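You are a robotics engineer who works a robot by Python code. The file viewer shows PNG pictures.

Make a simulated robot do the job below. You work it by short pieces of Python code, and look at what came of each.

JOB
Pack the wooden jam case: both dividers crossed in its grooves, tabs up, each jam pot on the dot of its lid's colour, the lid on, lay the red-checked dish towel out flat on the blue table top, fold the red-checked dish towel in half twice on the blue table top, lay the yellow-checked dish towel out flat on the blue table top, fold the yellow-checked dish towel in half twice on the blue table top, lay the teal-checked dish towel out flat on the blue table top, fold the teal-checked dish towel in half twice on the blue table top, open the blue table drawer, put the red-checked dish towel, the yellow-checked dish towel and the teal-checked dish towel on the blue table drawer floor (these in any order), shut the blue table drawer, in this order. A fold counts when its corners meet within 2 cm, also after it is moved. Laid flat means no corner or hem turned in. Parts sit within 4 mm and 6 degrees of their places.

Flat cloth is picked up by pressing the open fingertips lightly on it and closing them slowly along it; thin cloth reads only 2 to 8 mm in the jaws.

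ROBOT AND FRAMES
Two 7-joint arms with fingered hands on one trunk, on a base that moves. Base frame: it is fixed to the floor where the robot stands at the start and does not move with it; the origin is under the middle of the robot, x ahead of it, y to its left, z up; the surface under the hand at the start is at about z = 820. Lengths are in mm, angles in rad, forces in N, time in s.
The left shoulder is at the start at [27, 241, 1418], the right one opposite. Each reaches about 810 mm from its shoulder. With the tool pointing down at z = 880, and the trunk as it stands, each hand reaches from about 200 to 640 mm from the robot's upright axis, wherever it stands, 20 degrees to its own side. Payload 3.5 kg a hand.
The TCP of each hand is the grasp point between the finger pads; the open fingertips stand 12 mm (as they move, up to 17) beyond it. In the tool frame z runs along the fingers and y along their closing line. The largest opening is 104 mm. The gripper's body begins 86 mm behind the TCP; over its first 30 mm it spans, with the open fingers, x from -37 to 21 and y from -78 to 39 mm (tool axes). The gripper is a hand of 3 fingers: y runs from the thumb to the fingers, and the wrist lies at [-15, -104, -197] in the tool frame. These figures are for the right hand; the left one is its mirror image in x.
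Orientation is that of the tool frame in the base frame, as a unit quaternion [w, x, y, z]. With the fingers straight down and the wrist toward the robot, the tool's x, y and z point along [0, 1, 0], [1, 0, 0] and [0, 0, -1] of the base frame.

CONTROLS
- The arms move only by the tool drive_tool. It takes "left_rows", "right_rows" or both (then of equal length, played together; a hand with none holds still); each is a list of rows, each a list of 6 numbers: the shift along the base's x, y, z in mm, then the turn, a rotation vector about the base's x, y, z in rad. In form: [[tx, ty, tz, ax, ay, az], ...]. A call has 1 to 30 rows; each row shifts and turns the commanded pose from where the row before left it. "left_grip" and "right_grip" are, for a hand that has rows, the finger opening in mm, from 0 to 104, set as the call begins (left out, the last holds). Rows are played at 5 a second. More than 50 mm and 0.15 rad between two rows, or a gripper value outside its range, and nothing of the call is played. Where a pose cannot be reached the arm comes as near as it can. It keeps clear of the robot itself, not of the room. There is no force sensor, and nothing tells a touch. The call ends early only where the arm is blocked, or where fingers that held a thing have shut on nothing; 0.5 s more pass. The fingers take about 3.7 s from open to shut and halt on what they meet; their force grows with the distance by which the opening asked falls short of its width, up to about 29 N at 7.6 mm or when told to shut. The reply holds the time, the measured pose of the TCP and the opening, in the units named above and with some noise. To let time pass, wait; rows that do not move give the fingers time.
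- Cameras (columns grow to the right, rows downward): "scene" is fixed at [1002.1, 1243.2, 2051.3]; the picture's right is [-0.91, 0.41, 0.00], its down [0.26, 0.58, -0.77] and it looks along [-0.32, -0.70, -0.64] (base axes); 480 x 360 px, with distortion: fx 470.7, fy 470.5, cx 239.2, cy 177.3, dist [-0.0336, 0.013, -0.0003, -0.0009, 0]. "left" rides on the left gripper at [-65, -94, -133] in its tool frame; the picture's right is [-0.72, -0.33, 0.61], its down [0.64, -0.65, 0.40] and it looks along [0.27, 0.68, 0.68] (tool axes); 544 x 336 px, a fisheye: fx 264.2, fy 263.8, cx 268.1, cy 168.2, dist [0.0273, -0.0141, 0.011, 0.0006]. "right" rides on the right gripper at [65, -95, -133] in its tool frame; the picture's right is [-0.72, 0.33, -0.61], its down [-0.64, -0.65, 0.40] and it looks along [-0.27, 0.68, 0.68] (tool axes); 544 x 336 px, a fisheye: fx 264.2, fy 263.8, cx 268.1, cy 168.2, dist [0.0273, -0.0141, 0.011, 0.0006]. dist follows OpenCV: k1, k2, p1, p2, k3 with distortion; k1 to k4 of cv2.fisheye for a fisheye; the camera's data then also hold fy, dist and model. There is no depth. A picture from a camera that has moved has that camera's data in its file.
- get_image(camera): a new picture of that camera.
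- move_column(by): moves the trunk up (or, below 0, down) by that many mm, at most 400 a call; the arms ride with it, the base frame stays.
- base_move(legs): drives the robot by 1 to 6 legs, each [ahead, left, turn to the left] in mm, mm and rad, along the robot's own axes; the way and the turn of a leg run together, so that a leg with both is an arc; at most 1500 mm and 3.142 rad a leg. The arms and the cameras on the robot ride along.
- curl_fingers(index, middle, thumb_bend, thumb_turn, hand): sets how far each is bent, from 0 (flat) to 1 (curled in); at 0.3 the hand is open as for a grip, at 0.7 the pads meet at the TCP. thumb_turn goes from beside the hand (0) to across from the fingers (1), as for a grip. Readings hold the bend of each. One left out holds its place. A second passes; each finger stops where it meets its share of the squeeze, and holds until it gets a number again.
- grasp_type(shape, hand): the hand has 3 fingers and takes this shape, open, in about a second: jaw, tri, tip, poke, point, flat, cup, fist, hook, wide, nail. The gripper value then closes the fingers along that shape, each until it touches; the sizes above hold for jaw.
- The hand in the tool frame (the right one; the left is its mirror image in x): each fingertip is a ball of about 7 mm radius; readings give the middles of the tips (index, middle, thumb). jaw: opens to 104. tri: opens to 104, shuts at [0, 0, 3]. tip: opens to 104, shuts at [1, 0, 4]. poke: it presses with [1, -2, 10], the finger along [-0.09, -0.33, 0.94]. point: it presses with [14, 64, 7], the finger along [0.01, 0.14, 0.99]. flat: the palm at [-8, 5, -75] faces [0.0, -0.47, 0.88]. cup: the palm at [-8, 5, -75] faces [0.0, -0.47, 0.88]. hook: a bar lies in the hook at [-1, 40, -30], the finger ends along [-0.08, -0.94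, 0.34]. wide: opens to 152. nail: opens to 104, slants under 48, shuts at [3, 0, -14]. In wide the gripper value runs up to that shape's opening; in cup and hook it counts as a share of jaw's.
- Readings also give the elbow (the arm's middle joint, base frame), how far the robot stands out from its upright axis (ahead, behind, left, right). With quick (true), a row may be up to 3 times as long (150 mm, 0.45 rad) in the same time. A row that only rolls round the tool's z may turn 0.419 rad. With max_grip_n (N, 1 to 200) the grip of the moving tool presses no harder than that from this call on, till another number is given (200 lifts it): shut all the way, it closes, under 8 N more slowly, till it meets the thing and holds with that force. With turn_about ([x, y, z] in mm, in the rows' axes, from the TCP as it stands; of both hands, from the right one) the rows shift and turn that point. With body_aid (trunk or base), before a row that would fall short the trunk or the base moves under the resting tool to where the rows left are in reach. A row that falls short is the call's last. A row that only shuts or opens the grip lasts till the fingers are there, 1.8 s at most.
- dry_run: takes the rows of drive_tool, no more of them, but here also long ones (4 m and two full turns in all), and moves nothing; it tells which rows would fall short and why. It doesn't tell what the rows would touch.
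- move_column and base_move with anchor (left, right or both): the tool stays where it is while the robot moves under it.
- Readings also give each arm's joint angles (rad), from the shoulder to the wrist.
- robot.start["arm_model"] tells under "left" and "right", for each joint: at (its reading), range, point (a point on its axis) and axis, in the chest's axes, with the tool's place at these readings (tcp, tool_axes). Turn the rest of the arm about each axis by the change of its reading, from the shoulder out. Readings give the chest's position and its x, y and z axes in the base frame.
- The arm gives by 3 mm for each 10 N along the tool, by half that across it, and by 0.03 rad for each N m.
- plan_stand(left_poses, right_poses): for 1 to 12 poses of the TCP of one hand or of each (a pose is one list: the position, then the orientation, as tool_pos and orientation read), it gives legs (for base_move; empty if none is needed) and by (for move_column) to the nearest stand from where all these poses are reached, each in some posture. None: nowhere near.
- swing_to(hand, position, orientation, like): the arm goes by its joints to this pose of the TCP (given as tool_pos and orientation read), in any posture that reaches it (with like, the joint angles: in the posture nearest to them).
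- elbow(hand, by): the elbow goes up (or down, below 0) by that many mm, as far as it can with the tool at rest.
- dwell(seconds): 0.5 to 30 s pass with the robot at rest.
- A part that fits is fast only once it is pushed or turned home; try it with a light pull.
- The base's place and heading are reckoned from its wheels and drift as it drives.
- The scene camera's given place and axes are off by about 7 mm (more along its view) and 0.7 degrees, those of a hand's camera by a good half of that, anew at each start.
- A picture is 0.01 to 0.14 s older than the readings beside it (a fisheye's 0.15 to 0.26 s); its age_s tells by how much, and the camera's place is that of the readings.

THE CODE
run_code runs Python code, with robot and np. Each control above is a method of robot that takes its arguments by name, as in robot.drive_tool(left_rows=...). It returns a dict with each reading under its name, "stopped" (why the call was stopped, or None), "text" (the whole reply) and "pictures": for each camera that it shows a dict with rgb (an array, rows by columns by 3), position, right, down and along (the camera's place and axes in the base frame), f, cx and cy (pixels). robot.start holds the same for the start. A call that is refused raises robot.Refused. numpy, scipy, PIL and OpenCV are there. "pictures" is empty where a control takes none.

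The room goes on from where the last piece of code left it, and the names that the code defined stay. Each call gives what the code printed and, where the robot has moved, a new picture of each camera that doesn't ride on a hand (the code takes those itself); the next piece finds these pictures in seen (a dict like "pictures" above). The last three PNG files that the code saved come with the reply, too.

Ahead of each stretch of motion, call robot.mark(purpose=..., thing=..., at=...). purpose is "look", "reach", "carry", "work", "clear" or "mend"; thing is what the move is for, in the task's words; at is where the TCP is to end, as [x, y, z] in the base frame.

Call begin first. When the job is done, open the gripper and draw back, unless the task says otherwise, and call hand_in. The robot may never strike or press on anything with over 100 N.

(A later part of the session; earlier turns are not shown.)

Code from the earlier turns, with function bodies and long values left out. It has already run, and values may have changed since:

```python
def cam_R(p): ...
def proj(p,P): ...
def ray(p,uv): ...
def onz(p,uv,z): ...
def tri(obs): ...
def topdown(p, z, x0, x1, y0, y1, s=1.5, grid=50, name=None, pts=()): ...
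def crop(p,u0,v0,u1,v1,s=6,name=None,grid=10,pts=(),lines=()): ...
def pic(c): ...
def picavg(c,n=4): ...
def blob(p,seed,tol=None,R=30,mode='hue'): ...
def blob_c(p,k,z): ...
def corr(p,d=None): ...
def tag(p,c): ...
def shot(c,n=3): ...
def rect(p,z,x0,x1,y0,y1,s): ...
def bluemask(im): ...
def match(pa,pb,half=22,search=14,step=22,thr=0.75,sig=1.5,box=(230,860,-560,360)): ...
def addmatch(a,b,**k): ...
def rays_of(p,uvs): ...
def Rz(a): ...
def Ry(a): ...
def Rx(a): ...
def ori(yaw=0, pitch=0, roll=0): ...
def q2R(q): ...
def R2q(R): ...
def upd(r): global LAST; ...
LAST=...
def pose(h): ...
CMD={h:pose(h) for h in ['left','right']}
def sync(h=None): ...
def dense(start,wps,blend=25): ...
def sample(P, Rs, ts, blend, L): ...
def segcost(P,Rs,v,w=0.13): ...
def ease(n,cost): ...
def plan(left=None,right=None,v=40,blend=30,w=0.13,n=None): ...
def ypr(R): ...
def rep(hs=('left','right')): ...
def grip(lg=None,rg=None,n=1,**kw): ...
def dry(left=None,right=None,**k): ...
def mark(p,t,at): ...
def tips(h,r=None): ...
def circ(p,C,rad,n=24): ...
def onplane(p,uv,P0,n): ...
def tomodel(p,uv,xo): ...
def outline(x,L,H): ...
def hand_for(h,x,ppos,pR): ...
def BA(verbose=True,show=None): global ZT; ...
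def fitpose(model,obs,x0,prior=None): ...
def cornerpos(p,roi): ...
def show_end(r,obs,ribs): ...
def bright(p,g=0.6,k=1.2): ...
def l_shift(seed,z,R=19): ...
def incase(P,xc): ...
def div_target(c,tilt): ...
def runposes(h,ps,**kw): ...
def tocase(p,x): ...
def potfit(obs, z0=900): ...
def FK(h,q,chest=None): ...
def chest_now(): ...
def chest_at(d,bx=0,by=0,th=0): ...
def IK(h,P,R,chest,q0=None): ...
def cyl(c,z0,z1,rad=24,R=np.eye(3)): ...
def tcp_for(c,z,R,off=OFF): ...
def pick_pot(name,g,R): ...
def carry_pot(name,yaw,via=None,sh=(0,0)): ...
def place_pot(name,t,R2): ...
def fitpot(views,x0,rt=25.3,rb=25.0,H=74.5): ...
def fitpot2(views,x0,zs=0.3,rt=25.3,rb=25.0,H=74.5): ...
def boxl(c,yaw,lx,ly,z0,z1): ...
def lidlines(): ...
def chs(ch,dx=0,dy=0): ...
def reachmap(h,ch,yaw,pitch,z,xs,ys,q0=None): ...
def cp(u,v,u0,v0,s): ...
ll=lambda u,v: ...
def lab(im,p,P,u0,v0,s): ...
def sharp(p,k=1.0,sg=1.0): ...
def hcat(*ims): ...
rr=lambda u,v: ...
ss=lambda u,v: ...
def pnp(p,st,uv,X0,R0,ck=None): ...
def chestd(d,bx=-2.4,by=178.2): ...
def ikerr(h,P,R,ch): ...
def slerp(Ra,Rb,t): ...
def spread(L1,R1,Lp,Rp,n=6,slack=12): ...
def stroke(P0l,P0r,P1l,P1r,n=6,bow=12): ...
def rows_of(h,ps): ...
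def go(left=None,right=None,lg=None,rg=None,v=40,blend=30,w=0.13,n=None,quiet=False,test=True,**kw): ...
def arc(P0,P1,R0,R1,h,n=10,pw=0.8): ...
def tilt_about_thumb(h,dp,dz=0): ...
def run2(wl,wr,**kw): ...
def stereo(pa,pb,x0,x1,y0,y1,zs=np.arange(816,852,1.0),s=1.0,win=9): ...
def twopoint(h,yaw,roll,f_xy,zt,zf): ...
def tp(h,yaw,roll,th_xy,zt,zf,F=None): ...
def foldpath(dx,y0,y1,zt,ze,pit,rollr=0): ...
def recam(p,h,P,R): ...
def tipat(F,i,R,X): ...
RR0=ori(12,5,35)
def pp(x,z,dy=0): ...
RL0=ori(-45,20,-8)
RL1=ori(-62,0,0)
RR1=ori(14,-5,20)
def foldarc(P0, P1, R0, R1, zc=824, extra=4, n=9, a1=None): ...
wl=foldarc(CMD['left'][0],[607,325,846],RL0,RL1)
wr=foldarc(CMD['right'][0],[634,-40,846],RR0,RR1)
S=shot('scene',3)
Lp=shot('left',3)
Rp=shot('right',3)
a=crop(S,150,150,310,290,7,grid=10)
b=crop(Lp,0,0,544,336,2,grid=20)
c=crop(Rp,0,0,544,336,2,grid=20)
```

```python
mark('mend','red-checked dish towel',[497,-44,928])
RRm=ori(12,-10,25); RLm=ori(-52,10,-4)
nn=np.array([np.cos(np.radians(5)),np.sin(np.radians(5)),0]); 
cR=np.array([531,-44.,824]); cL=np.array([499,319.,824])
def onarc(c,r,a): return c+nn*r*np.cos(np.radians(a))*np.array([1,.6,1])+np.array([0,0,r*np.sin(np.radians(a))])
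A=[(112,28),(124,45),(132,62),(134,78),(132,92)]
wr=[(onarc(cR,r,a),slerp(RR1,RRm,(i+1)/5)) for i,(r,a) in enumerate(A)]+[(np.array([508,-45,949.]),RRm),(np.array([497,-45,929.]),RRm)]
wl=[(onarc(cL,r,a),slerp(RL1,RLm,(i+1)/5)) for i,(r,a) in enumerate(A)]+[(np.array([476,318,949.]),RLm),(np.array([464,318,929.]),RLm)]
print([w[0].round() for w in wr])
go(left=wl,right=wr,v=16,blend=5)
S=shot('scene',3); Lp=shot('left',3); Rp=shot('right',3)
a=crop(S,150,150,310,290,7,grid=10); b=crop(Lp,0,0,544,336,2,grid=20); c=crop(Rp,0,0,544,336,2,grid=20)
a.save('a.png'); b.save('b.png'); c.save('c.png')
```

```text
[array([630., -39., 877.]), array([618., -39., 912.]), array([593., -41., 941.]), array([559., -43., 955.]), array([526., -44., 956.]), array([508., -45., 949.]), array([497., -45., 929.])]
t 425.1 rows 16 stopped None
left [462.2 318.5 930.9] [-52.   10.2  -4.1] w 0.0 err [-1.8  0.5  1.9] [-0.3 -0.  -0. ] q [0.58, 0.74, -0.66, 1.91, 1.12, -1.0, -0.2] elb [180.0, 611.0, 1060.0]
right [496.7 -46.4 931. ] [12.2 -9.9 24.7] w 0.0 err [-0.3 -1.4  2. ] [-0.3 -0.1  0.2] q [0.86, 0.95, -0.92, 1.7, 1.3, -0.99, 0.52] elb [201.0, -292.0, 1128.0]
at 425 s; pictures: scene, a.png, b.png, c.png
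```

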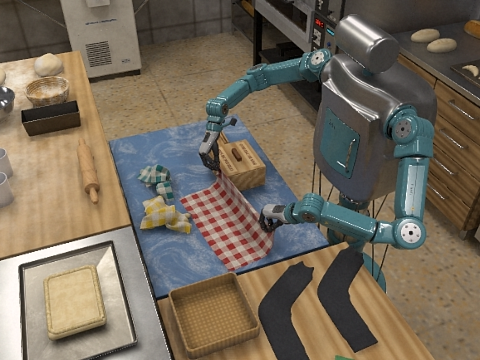

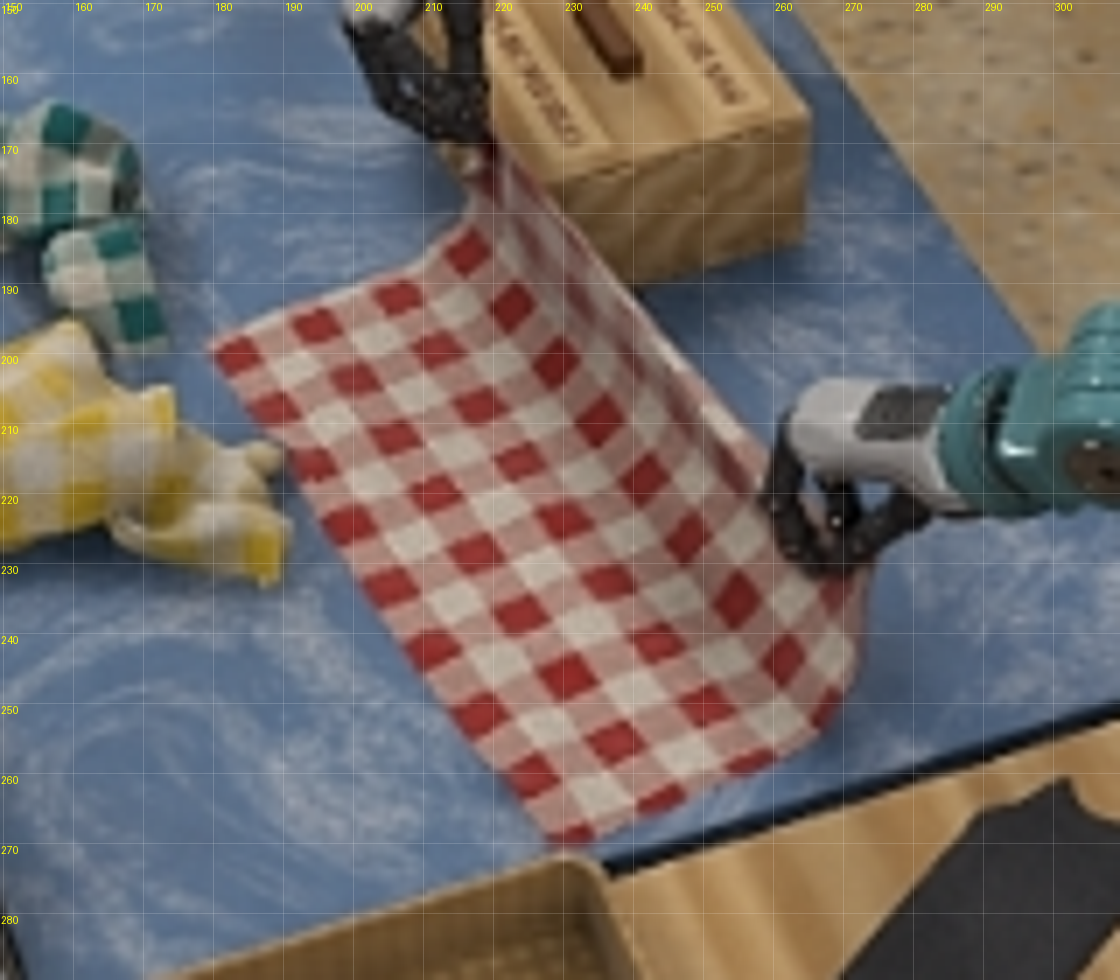

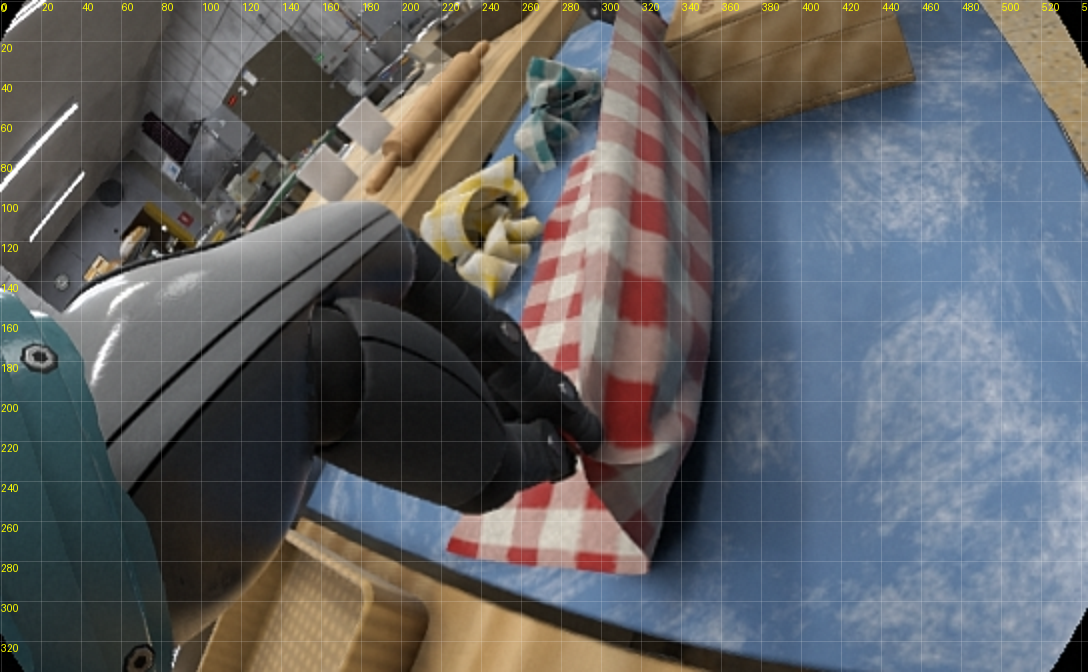

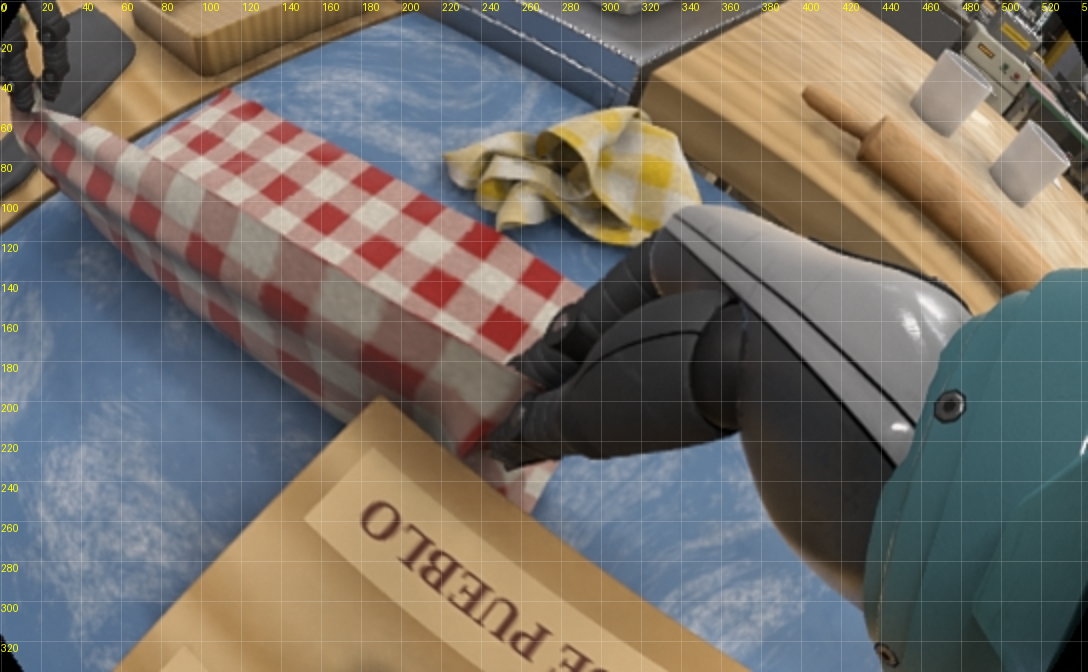

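```python
mark('work','red-checked dish towel',[633,-40,846])
PR=[(520,-44,934),(545,-43,929),(577,-42,904),(612,-41,867),(633,-40,846)]
PL=[(488,319,934),(514,321,929),(547,322,904),(584,324,867),(606,325,846)]
ts=[.15,.35,.6,.85,1]
wr=[(np.array(p,float),slerp(RRm,RR1,t)) for p,t in zip(PR,ts)]; wl=[(np.array(p,float),slerp(RLm,RL1,t)) for p,t in zip(PL,ts)]
go(left=wl,right=wr,v=15,blend=5)
S=shot('scene',3); Lp=shot('left',3); Rp=shot('right',3)
topdown(S,824,440,700,-120,400,2.4,grid=20,name='a.png')
topdown(Lp,824,460,680,100,400,4,grid=20,name='b.png')
topdown(Rp,824,460,700,-100,200,4,grid=20,name='c.png')
```

```text
t 428.4 rows 14 stopped None
left [604.  325.3 848.3] [-62.1   0.1  -0.1] w 0.0 err [-2.   0.3  2.3] [-0.1  0.1 -0.1] q [1.02, 0.27, -0.78, 0.76, 1.28, -1.05, -0.97] elb [299.0, 482.0, 1095.0]
right [632.6 -40.7 848.5] [13.9 -4.8 20.1] w 0.0 err [-0.4 -0.7  2.5] [ 0.2 -0.1 -0.1] q [1.05, 0.42, -0.91, 0.7, 1.37, -0.86, -0.15] elb [296.0, -162.0, 1107.0]
at 428 s; pictures: scene, a.png, b.png, c.png
```

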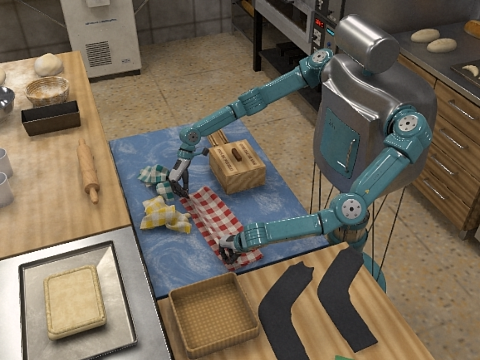

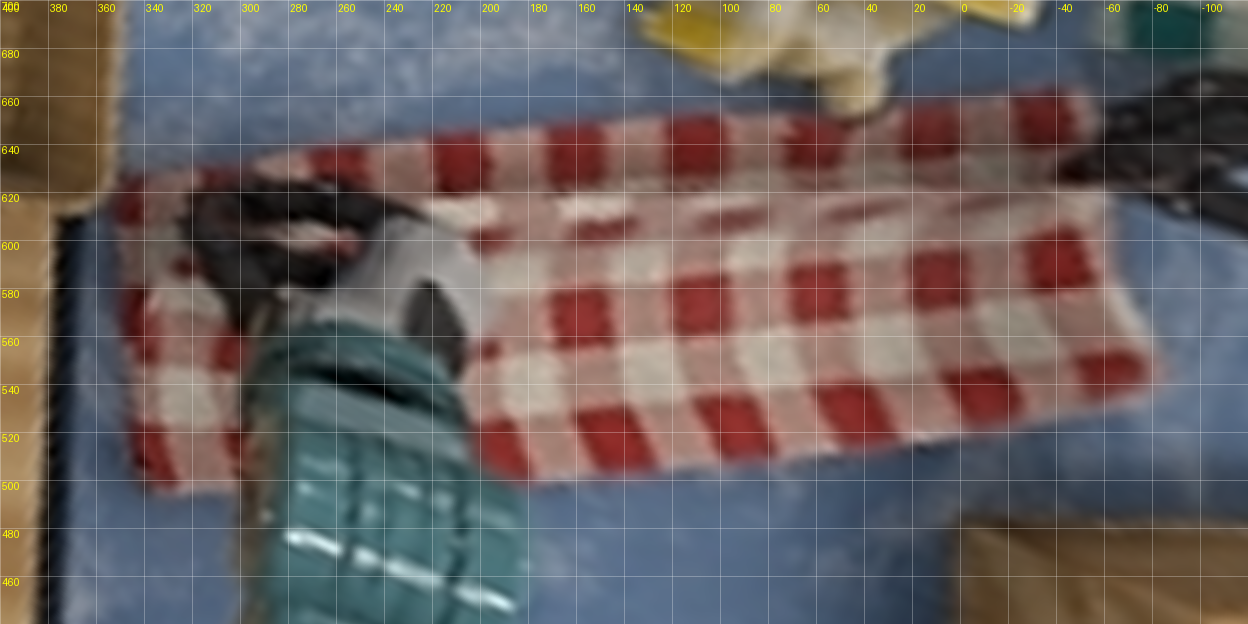

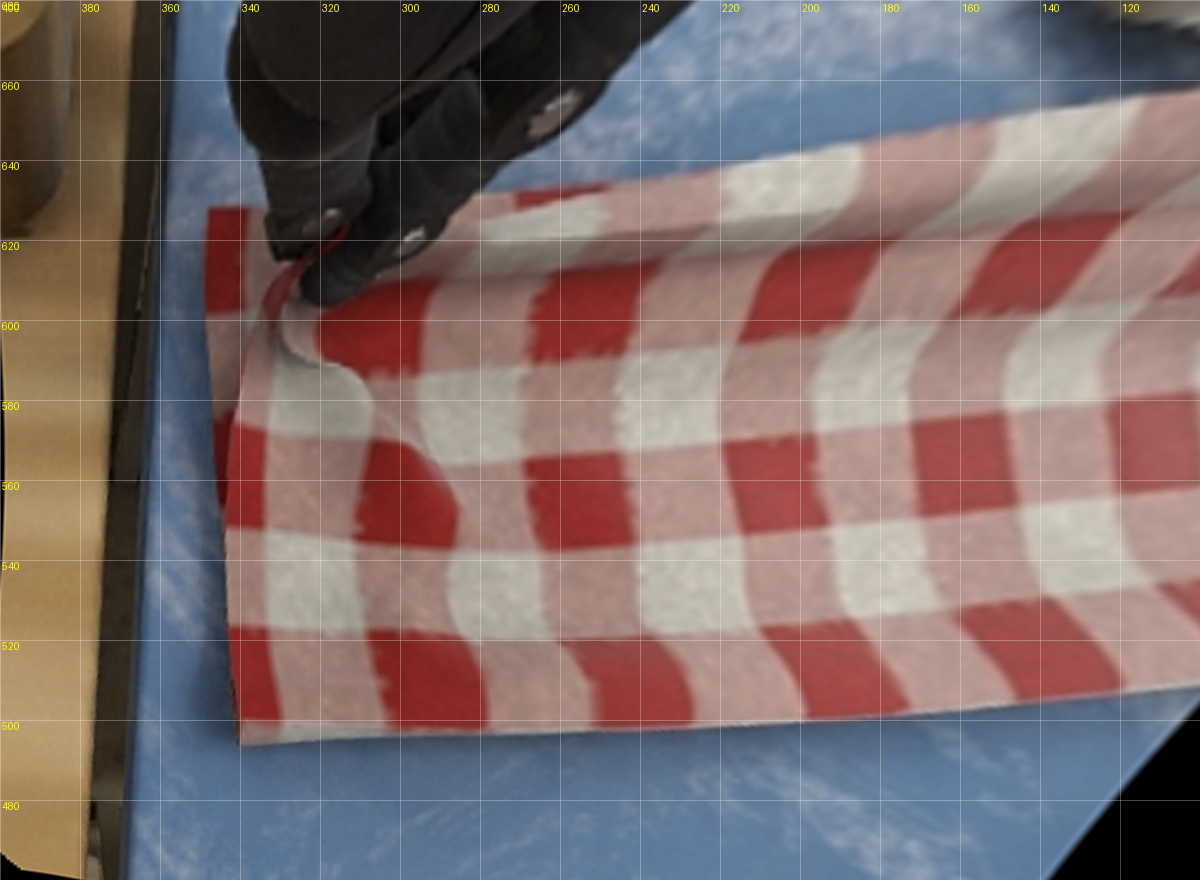

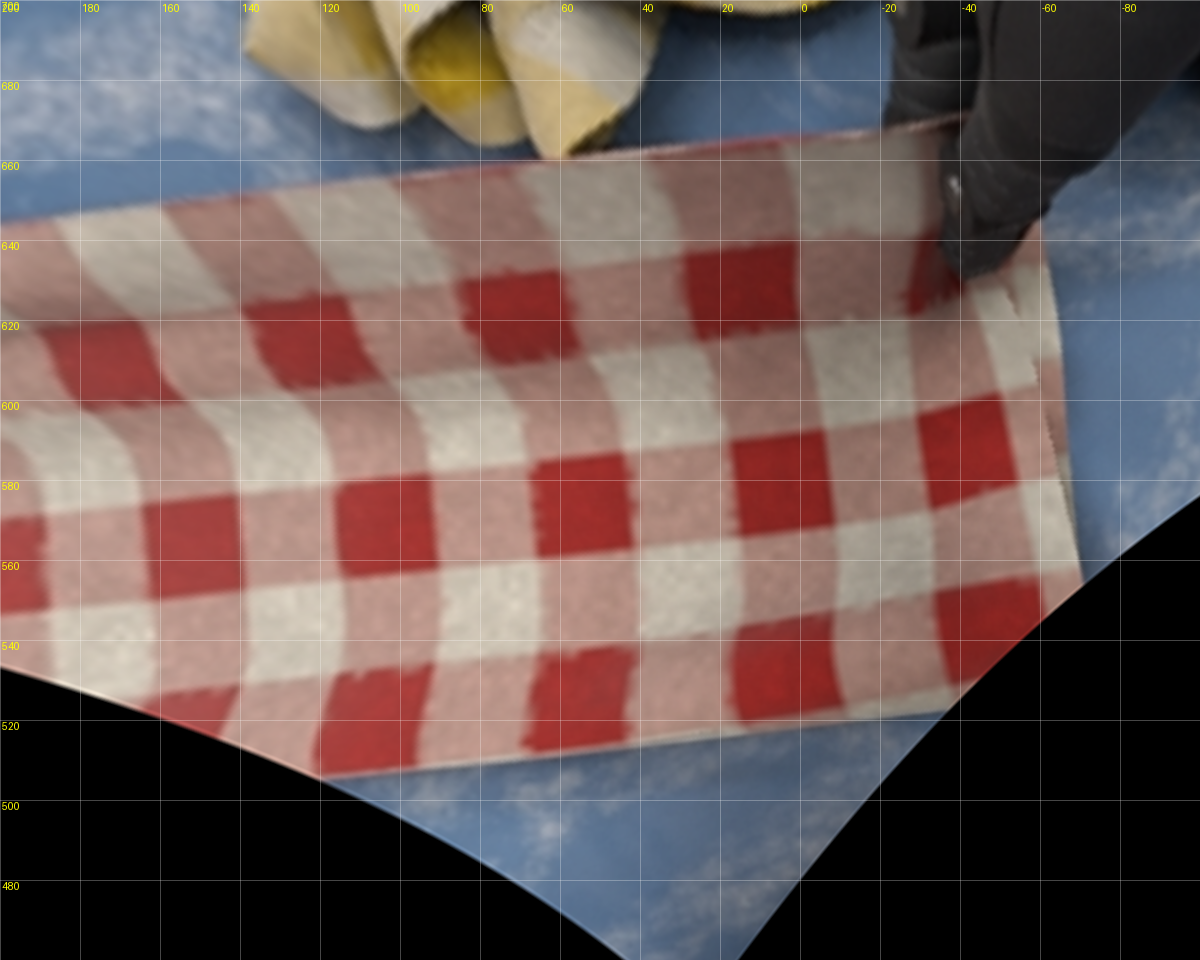

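```python
print(chest_now())
```

```text
(array([  31.3,  179.7, 1257.4]), array([[ 9.959e-01, -4.300e-03,  8.980e-02],
       [ 4.300e-03,  1.000e+00,  4.000e-04],
       [-8.980e-02,  0.000e+00,  9.960e-01]]))
at 428 s; pictures: none, as the robot has not moved
```

```python
for d in (160,200,230,260,290):
    ch=chestd(d)
    print(d,'Lfar',[ikerr('left',[632,143,830],ori(y,p,0),ch) for y,p in ((-85,0),(-75,0))],
      'Rnear',[ikerr('right',[520,133,830],ori(y,0,0),ch) for y in (95,85)],
      '| Rfar',[ikerr('right',[632,143,830],ori(y,0,0),ch) for y in (95,85)],'Lnear',[ikerr('left',[520,133,830],ori(y,0,0),ch) for y in (-85,)],
      '| lift',ikerr('left',[632,143,1050],ori(-85,0,0),ch),ikerr('right',[520,133,1050],ori(95,0,0),ch),
      '| lay',[(ikerr('left',[400,y,z],ori(-90,p,0),ch),ikerr('right',[288,y,z],ori(90,-p,0),ch)) for y,z,p in ((360,1030,0),(160,846,-20),(160,1030,0),(360,846,20))])
```

```text
160 Lfar [48, 37] Rnear [0, 0] | Rfar [48, 37] Lnear [0] | lift 17 0 | lay [(0, 0), (0, 0), (0, 0), (0, 0)]
200 Lfar [34, 22] Rnear [0, 0] | Rfar [34, 22] Lnear [0] | lift 13 0 | lay [(0, 0), (0, 0), (0, 0), (0, 0)]
230 Lfar [21, 10] Rnear [0, 0] | Rfar [22, 10] Lnear [0] | lift 9 0 | lay [(0, 0), (0, 0), (0, 0), (0, 0)]
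260 Lfar [10, 0] Rnear [0, 0] | Rfar [11, 0] Lnear [0] | lift 5 0 | lay [(0, 0), (0, 0), (0, 0), (0, 0)]
290 Lfar [0, 0] Rnear [0, 0] | Rfar [0, 0] Lnear [0] | lift 3 0 | lay [(0, 0), (0, 0), (0, 0), (0, 0)]
at 428 s; pictures: none, as the robot has not moved
```

```python
mark('clear','red-checked dish towel',[560,60,925])
grip(lg=36,rg=36)
RG_R=ori(95,0,0); RG_L=ori(-85,0,0)
wl=[(np.array([607,328,885.]),RL1),(np.array([595,290,915.]),slerp(RL1,RG_L,.4)),(np.array([600,215,925.]),RG_L)]
wr=[(np.array([636,-41,885.]),RR1),(np.array([600,-10,918.]),slerp(RR1,RG_R,.3)),(np.array([520,70,925.]),RG_R)]
go(left=wl,right=wr,v=30,blend=25)
S=shot('scene',3); Lp=shot('left',3); Rp=shot('right',3)
topdown(S,824,440,700,-120,400,2.4,grid=20,name='a.png')
topdown(Lp,824,460,700,-100,200,4,grid=20,name='b.png')
topdown(Rp,824,460,700,80,380,4,grid=20,name='c.png')
```

```text
t 429.8 stopped None [('left', 36.1, [604.0, 325.6, 847.9]), ('right', 37.2, [632.6, -41.8, 848.2])]
t 433.0 rows 14 stopped None
left [597.4 215.7 927.3] [-85.    0.1  -0.3] w 35.7 err [-2.6  0.7  2.3] [-0.1  0.3  0. ] q [1.28, -0.02, -0.8, 0.45, 1.34, -1.28, -1.26] elb [337.0, 395.0, 1161.0]
right [519.9  67.6 927.2] [95.3 -0.2 -0.3] w 37.2 err [-0.1 -2.4  2.2] [-0.2 -0.4  0.3] q [1.11, 0.46, -1.02, 1.22, 1.58, -1.33, -1.12] elb [300.0, -172.1, 1121.0]
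at 433 s; pictures: scene, a.png, b.png, c.png
```

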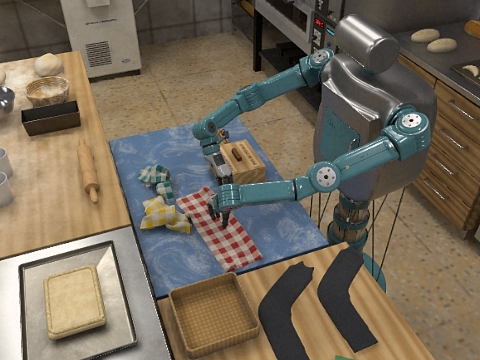

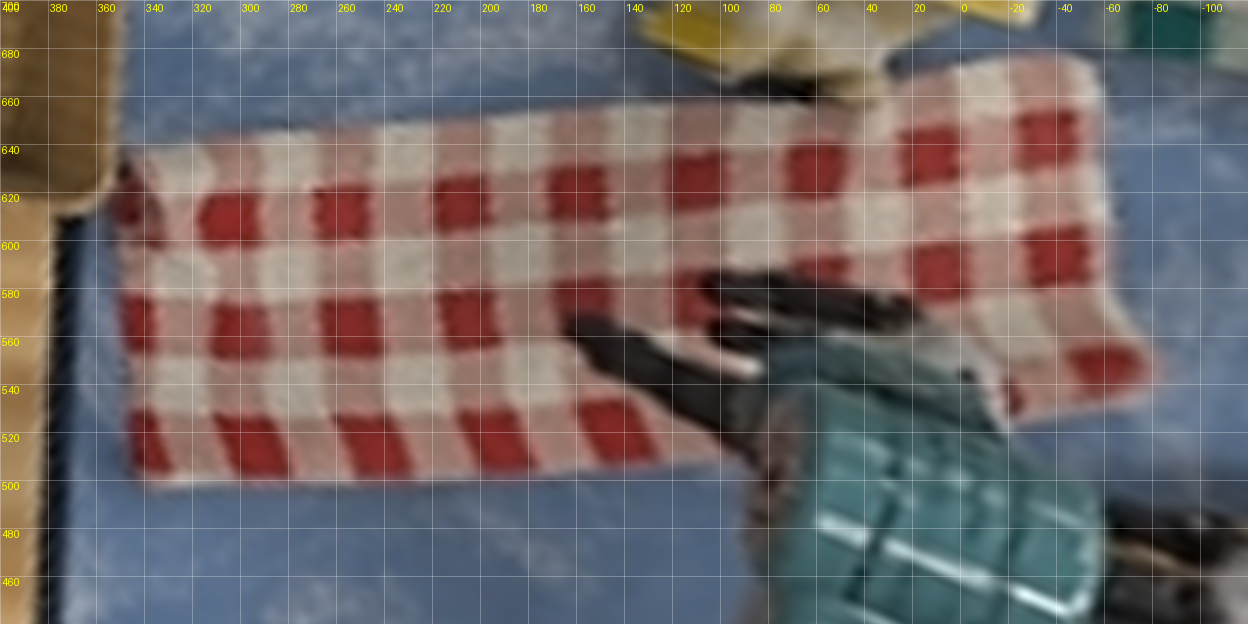

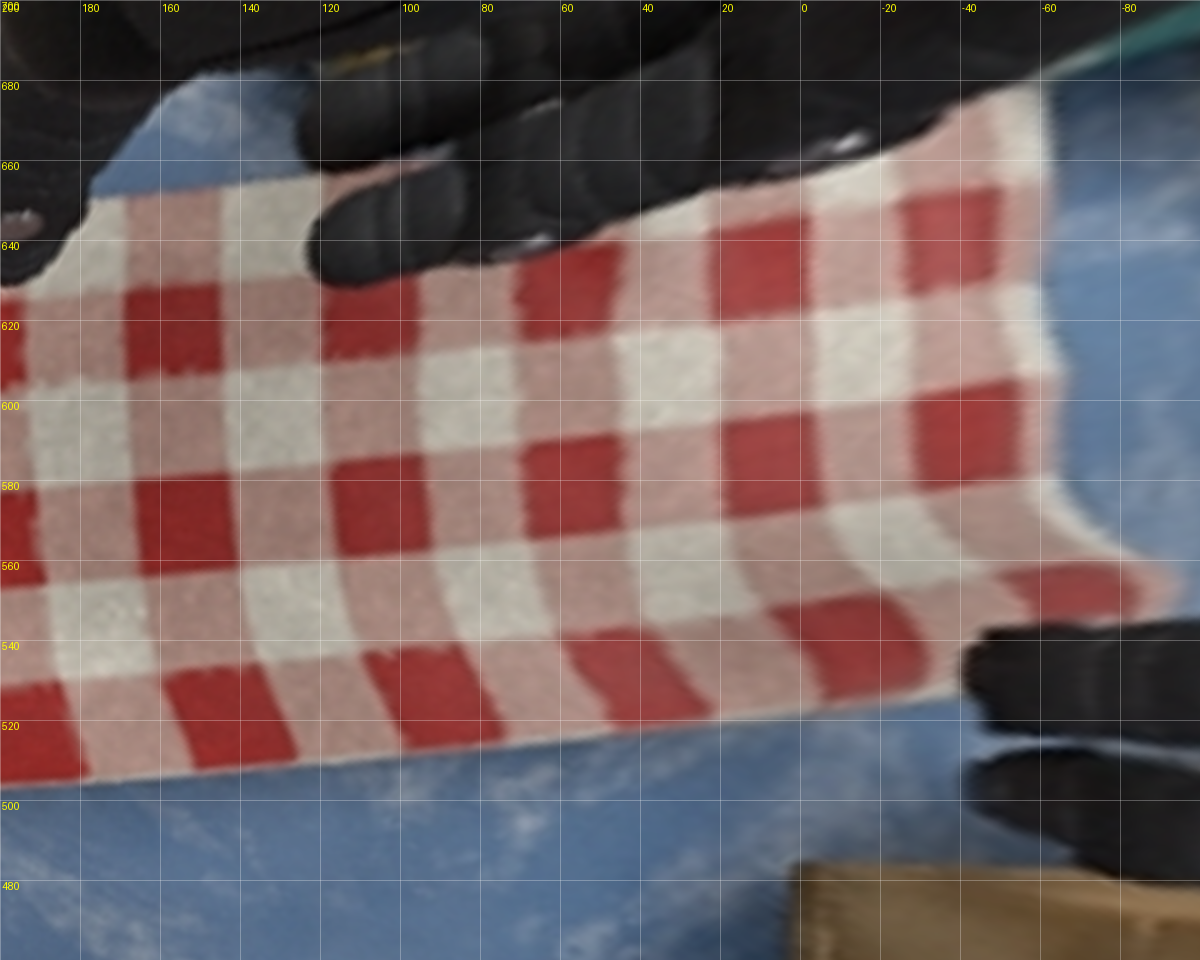

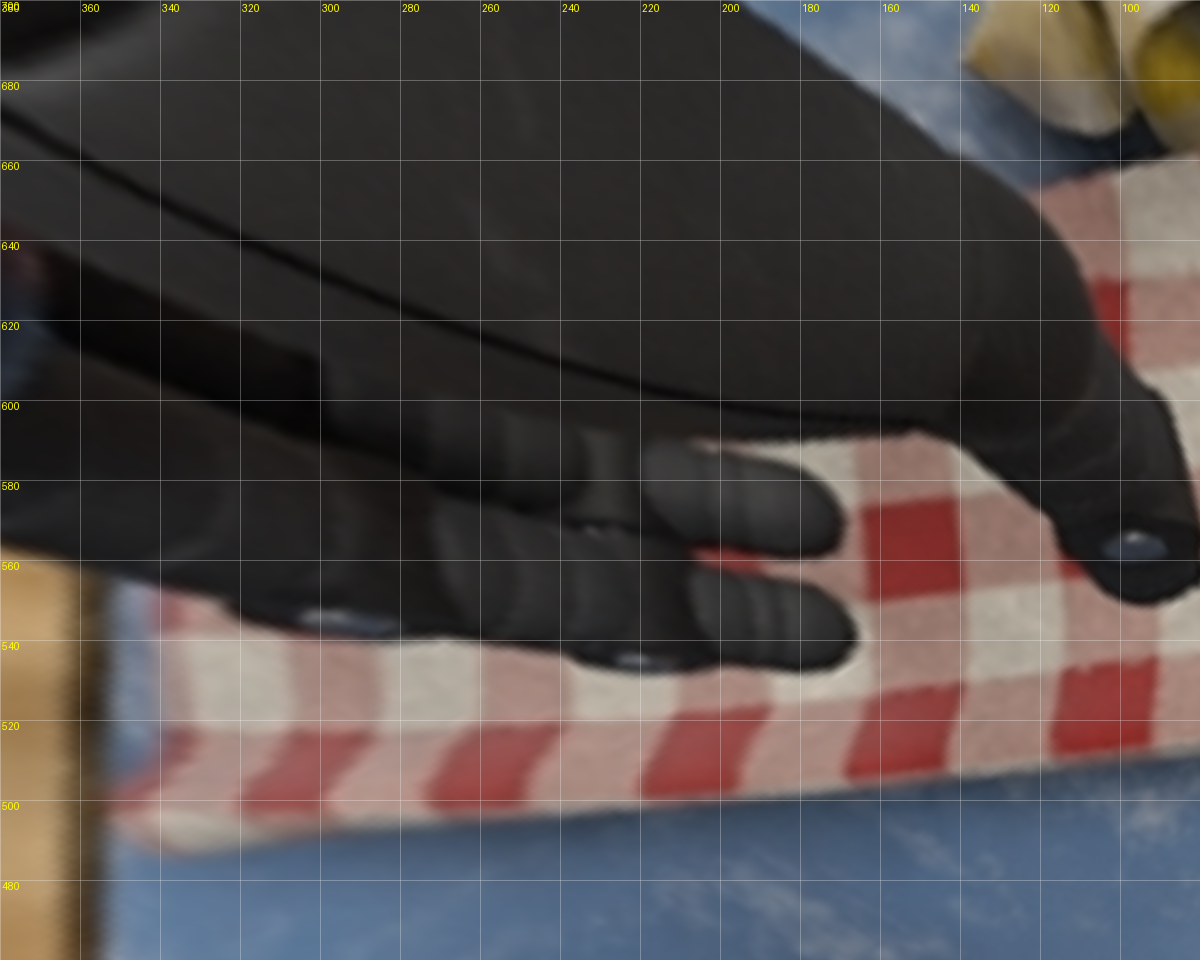

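```python
S=shot('scene',6)
crop(S,165,175,275,285,10,'a.png',grid=10)
crop(Lp,0,0,544,336,2,'b.png',grid=20)
crop(Rp,0,0,544,336,2,'c.png',grid=20)
print([k for k in LAST if 'stand' in k or 'out' in k]); print(LAST['text'])
```

```text
["left joints allow a turn about the tool's z of", "right joints allow a turn about the tool's z of", 'stands out']
t: 433.0
left_tool_pos: [597.4, 215.7, 927.3]
left_orientation: [0.001, 0.999, 0.044, -0.003]
left_gripper_width: 35.7
left_shape: jaw
left_bend: [0.56, 0.56, 0.57, 1.0]
left_fingertips: [[-5.8, 24.7, 3.6], [10.7, 25.2, 4.3], [-0.1, -25.7, 2.9]]
left_joint angles: [1.276, -0.021, -0.803, 0.45, 1.339, -1.279, -1.257]
left_elbow: [337.0, 395.0, 1161.0]
right_tool_pos: [519.9, 67.6, 927.2]
right_orientation: [0.003, -0.046, 0.999, -0.002]
right_gripper_width: 37.2
right_shape: jaw
right_bend: [0.56, 0.56, 0.55, 1.0]
right_fingertips: [[5.5, 24.9, 3.5], [-10.9, 25.1, 4.3], [-0.2, -25.9, 3.0]]
right_joint angles: [1.11, 0.463, -1.023, 1.215, 1.585, -1.326, -1.115]
right_elbow: [300.0, -172.1, 1121.0]
left joints allow a turn about the tool's z of: [0.0, -2.443]
right joints allow a turn about the tool's z of: [3.84, -0.873]
trunk travel left (down, up): [-351.0, 403.0]
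robot x, y, heading: [-2.4, 178.7, 0.004]
stands out: [650.0, 240.0, 300.0, 430.0]
chest position: [31.3, 179.7, 1257.5]
chest axes: [[0.996, 0.0043, -0.0898], [-0.0043, 1.0, 0.0], [0.0898, 0.0003, 0.996]]
at 433 s; pictures: a.png, b.png, c.png
```

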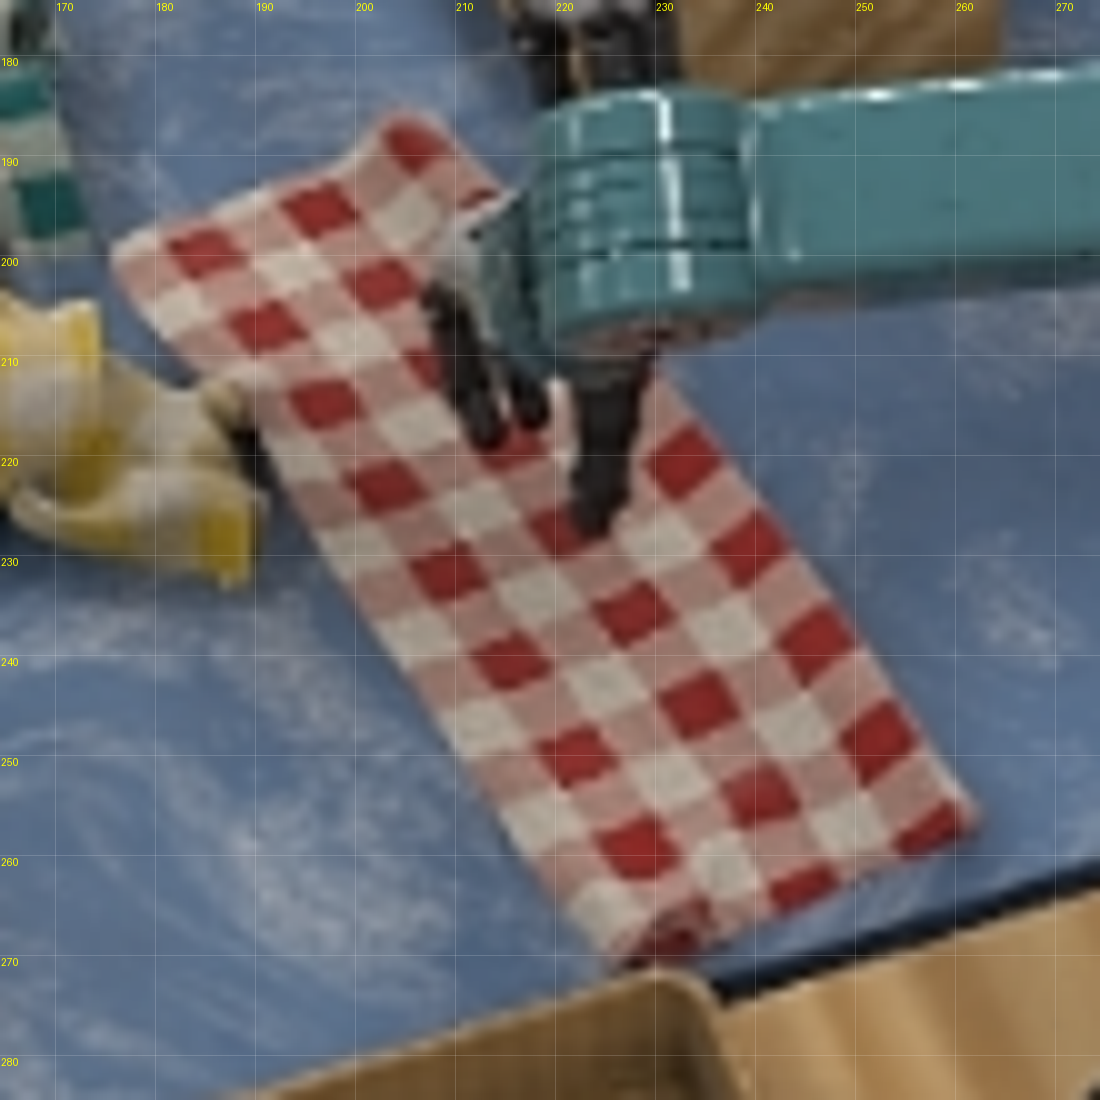

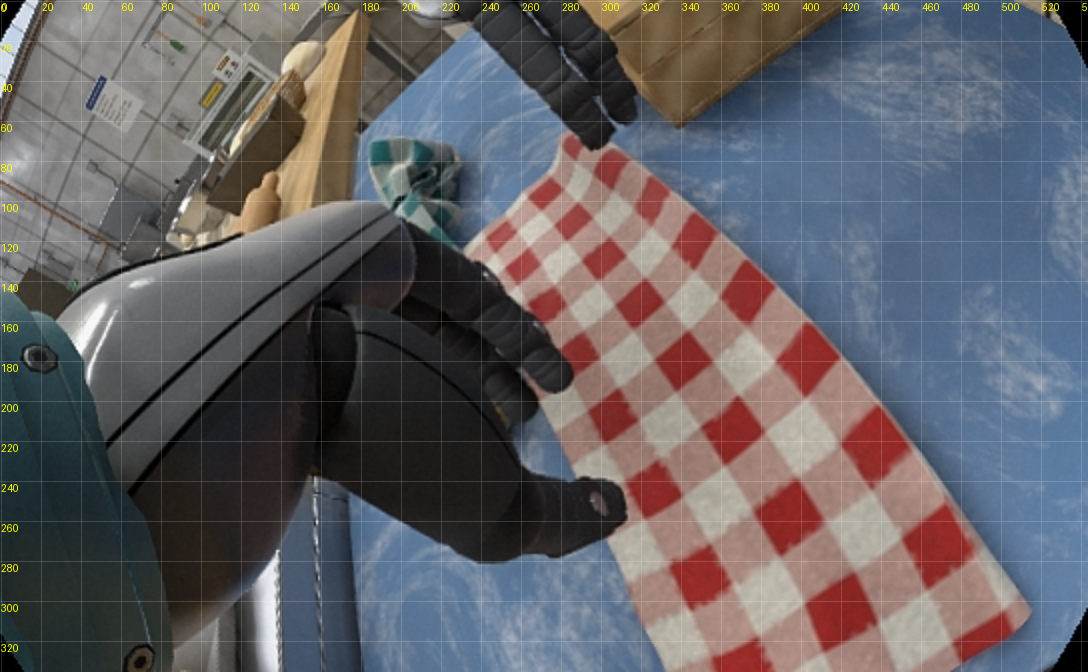

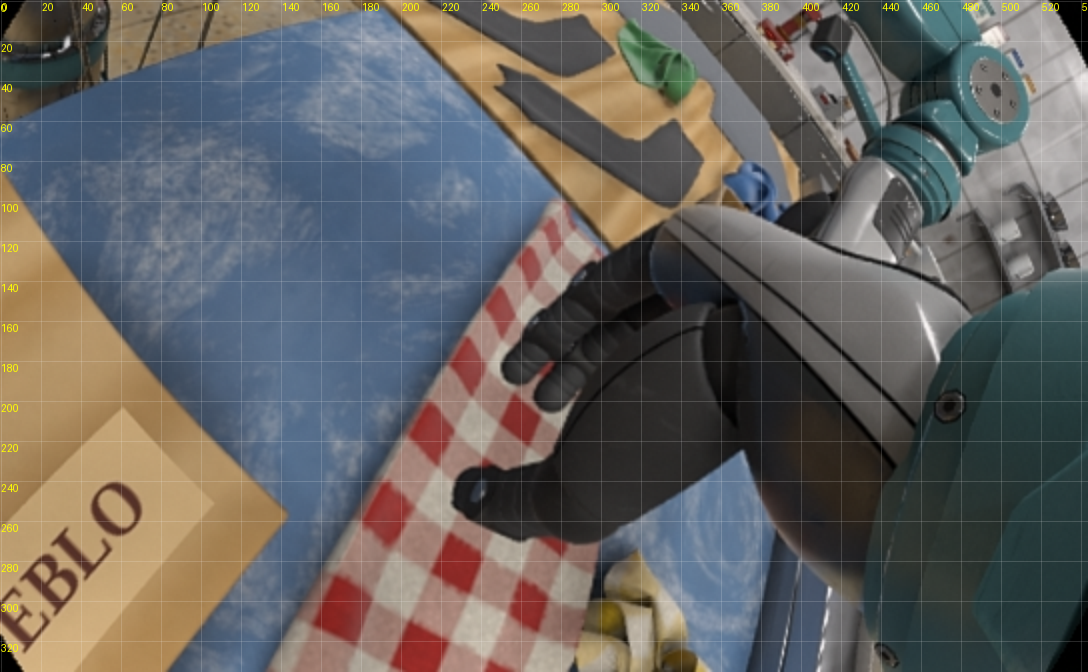

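```python
mark('reach','red-checked dish towel',[522,139,829])
r=upd(robot.move_column(by=-130,anchor='both')); print(r['stopped'],r['chest position']); rep(); sync()
RG_R=ori(94,0,0); RG_L=ori(-86,0,0)
wl=[(np.array([622,165,900.]),RG_L),(np.array([630,146,880.]),RG_L)]
wr=[(np.array([522,130,885.]),RG_R),(np.array([522,140,850.]),RG_R)]
go(left=wl,right=wr,v=25,blend=20)
print(tips('right').round(1),tips('left').round(1))
S=shot('scene',3); Lp=shot('left',3); Rp=shot('right',3)
pr=[np.r_[t[:2],826] for t in tips('right')]; pl=[np.r_[t[:2],824] for t in tips('left')]
topdown(Rp,826,470,620,60,220,6,grid=10,name='a.png',pts=pr)
topdown(Lp,824,480,680,60,240,5,grid=10,name='b.png',pts=pl+pr)
```

```text
None [70.5, 179.9, 1127.6]
left [598.1 216.1 928. ] [-84.8   0.1  -0.3] w 35.7 err [-1.9  1.1  3. ] [-0.1  0.3  0.2] q [1.41, 0.19, -0.8, 1.1, 1.36, -1.51, -0.78] elb [377.0, 457.9, 1036.0]
right [519.7  68.  928.1] [95.  -0.1 -0.3] w 37.2 err [-0.3 -2.   3.1] [-0.1 -0.3  0. ] q [1.35, 0.58, -0.92, 1.56, 1.66, -1.5, -0.78] elb [342.0, -205.0, 1032.0]
t 437.4 rows 6 stopped None
left [630.  144.8 879.4] [-86.   -0.1   0.2] w 35.7 err [ 0.  -1.2 -0.6] [ 0.1 -0.2  0. ] q [1.54, -0.11, -0.98, 0.5, 1.47, -1.3, -1.05] elb [383.0, 366.0, 1073.0]
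right [521.9 140.1 849.1] [94.2  0.1  0.3] w 37.2 err [-0.1  0.1 -0.9] [0.1 0.3 0.2] q [1.25, 0.4, -1.02, 1.46, 1.5, -1.34, -0.78] elb [348.0, -155.0, 995.0]
[[514.6 164.5 845.7]
 [530.9 165.9 844.8]
 [524.  114.3 846. ]] [[626.  119.8 875.7]
 [642.5 120.4 875.1]
 [628.1 170.4 876.5]]
at 437 s; pictures: scene, a.png, b.png
```

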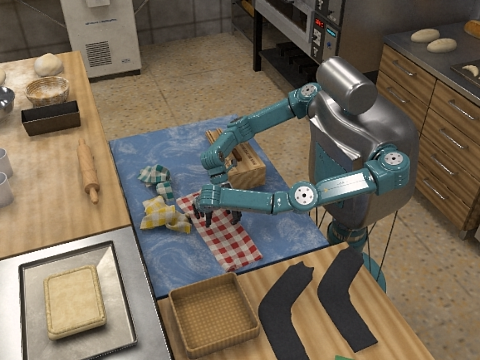

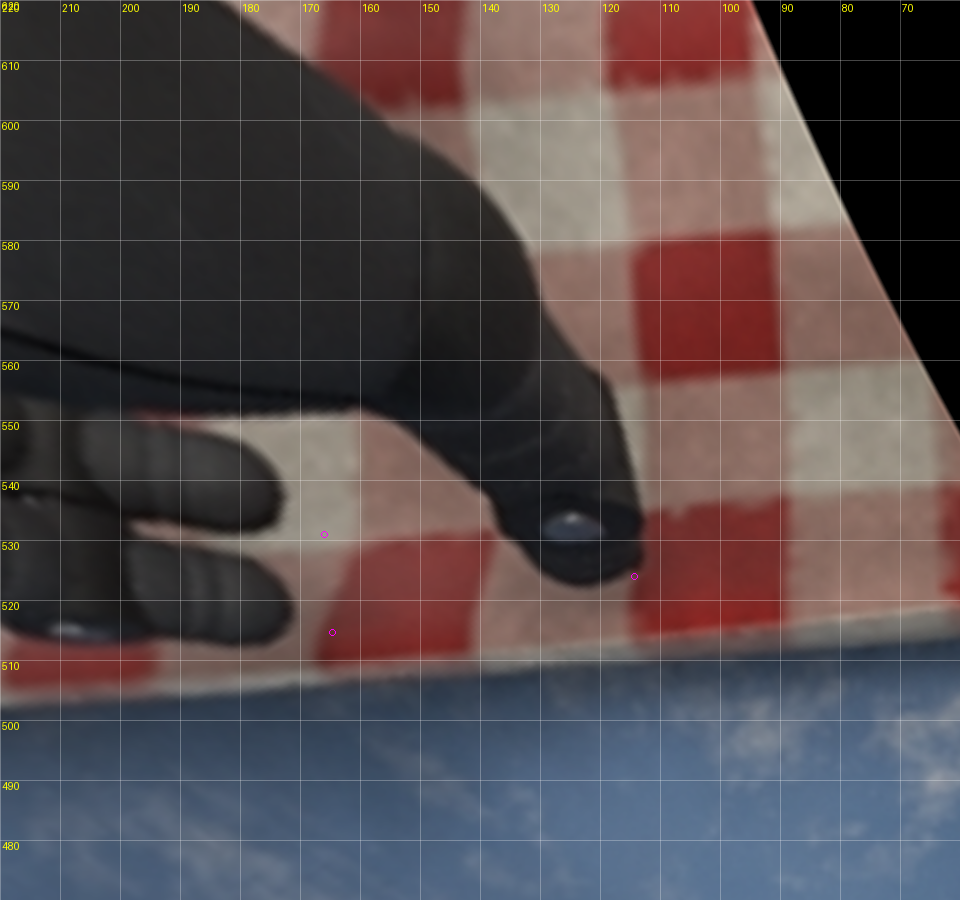

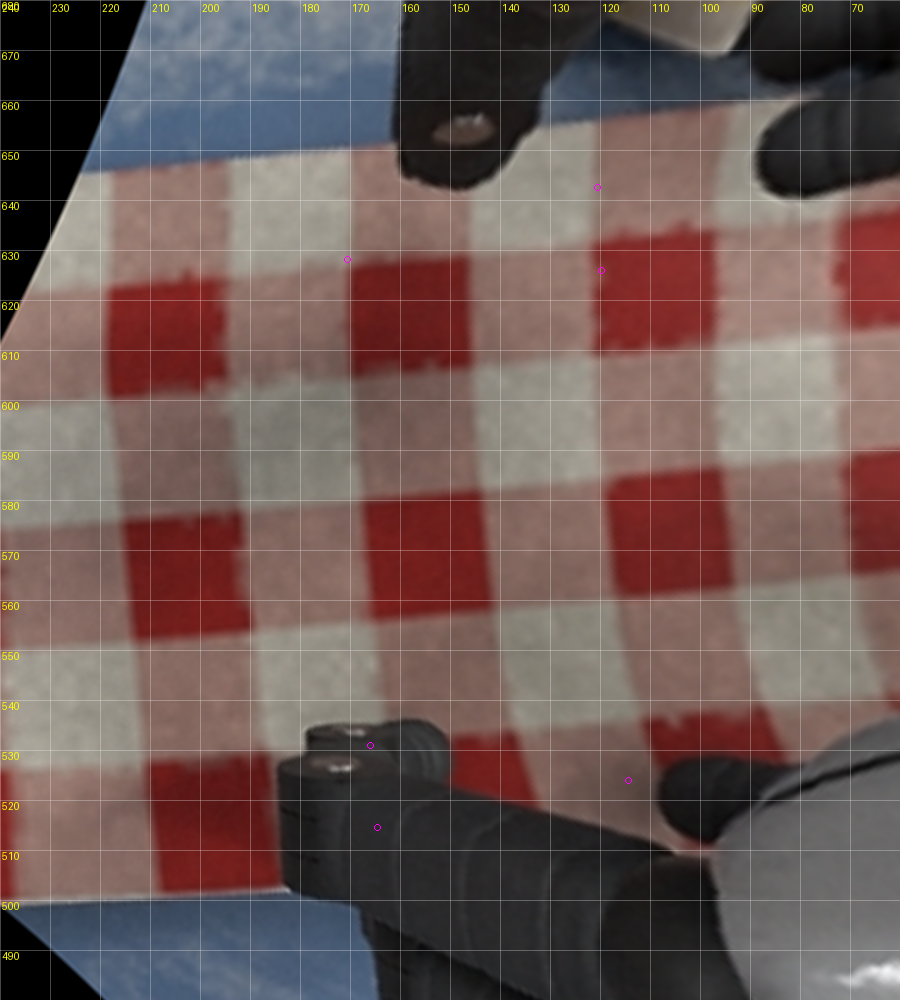

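```python
mark('reach','red-checked dish towel',[520,136,829.5])
go(right=[(np.array([520,136.5,840.]),RG_R),(np.array([520,136.5,829.5]),RG_R)],v=8,blend=3)
print(tips('right').round(1))
```

```text
t 438.6 rows 5 stopped None
right [520.  137.2 832.6] [94.2  0.4  0.2] w 37.4 err [0.  0.7 3.1] [0.3 0.2 0.2] q [1.22, 0.41, -1.03, 1.45, 1.49, -1.32, -0.8] elb [343.0, -158.0, 987.0]
[[512.7 161.6 829.3]
 [529.  163.1 828.4]
 [522.1 111.4 829.4]]
at 439 s; pictures: scene
```

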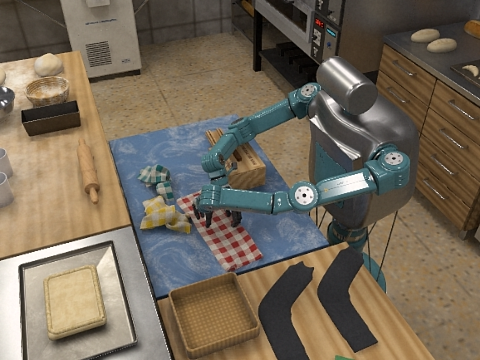

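```python
mark('work','red-checked dish towel',[520,136,855])
grip(rg=0,n=1,max_grip_n=26)
print(tips('right').round(1))
go(right=[(np.array([520,136.5,853.]),RG_R)],v=10)
S=shot('scene',3); Lp=shot('left',3); Rp=shot('right',3)
crop(S,165,175,275,285,8,'a.png',grid=10)
crop(Lp,0,0,544,336,2,'b.png',grid=20,pts=[np.r_[t[:2],826] for t in tips('left')])
crop(Rp,0,0,544,336,2,'c.png',grid=20)
```

```text
t 440.8 stopped None [('right', 0.0, [520.7, 136.9, 833.3])]
[[513.  137.3 829.1]
 [531.8 139.5 829.1]
 [521.7 123.8 829.2]]
t 442.1 rows 4 stopped None
right [520.3 136.7 852.4] [94.2  0.1  0.2] w 0.0 err [ 0.3  0.2 -0.6] [0.1 0.2 0.2] q [1.25, 0.41, -1.01, 1.48, 1.5, -1.35, -0.77] elb [347.0, -159.0, 995.0]
at 442 s; pictures: scene, a.png, b.png, c.png
```

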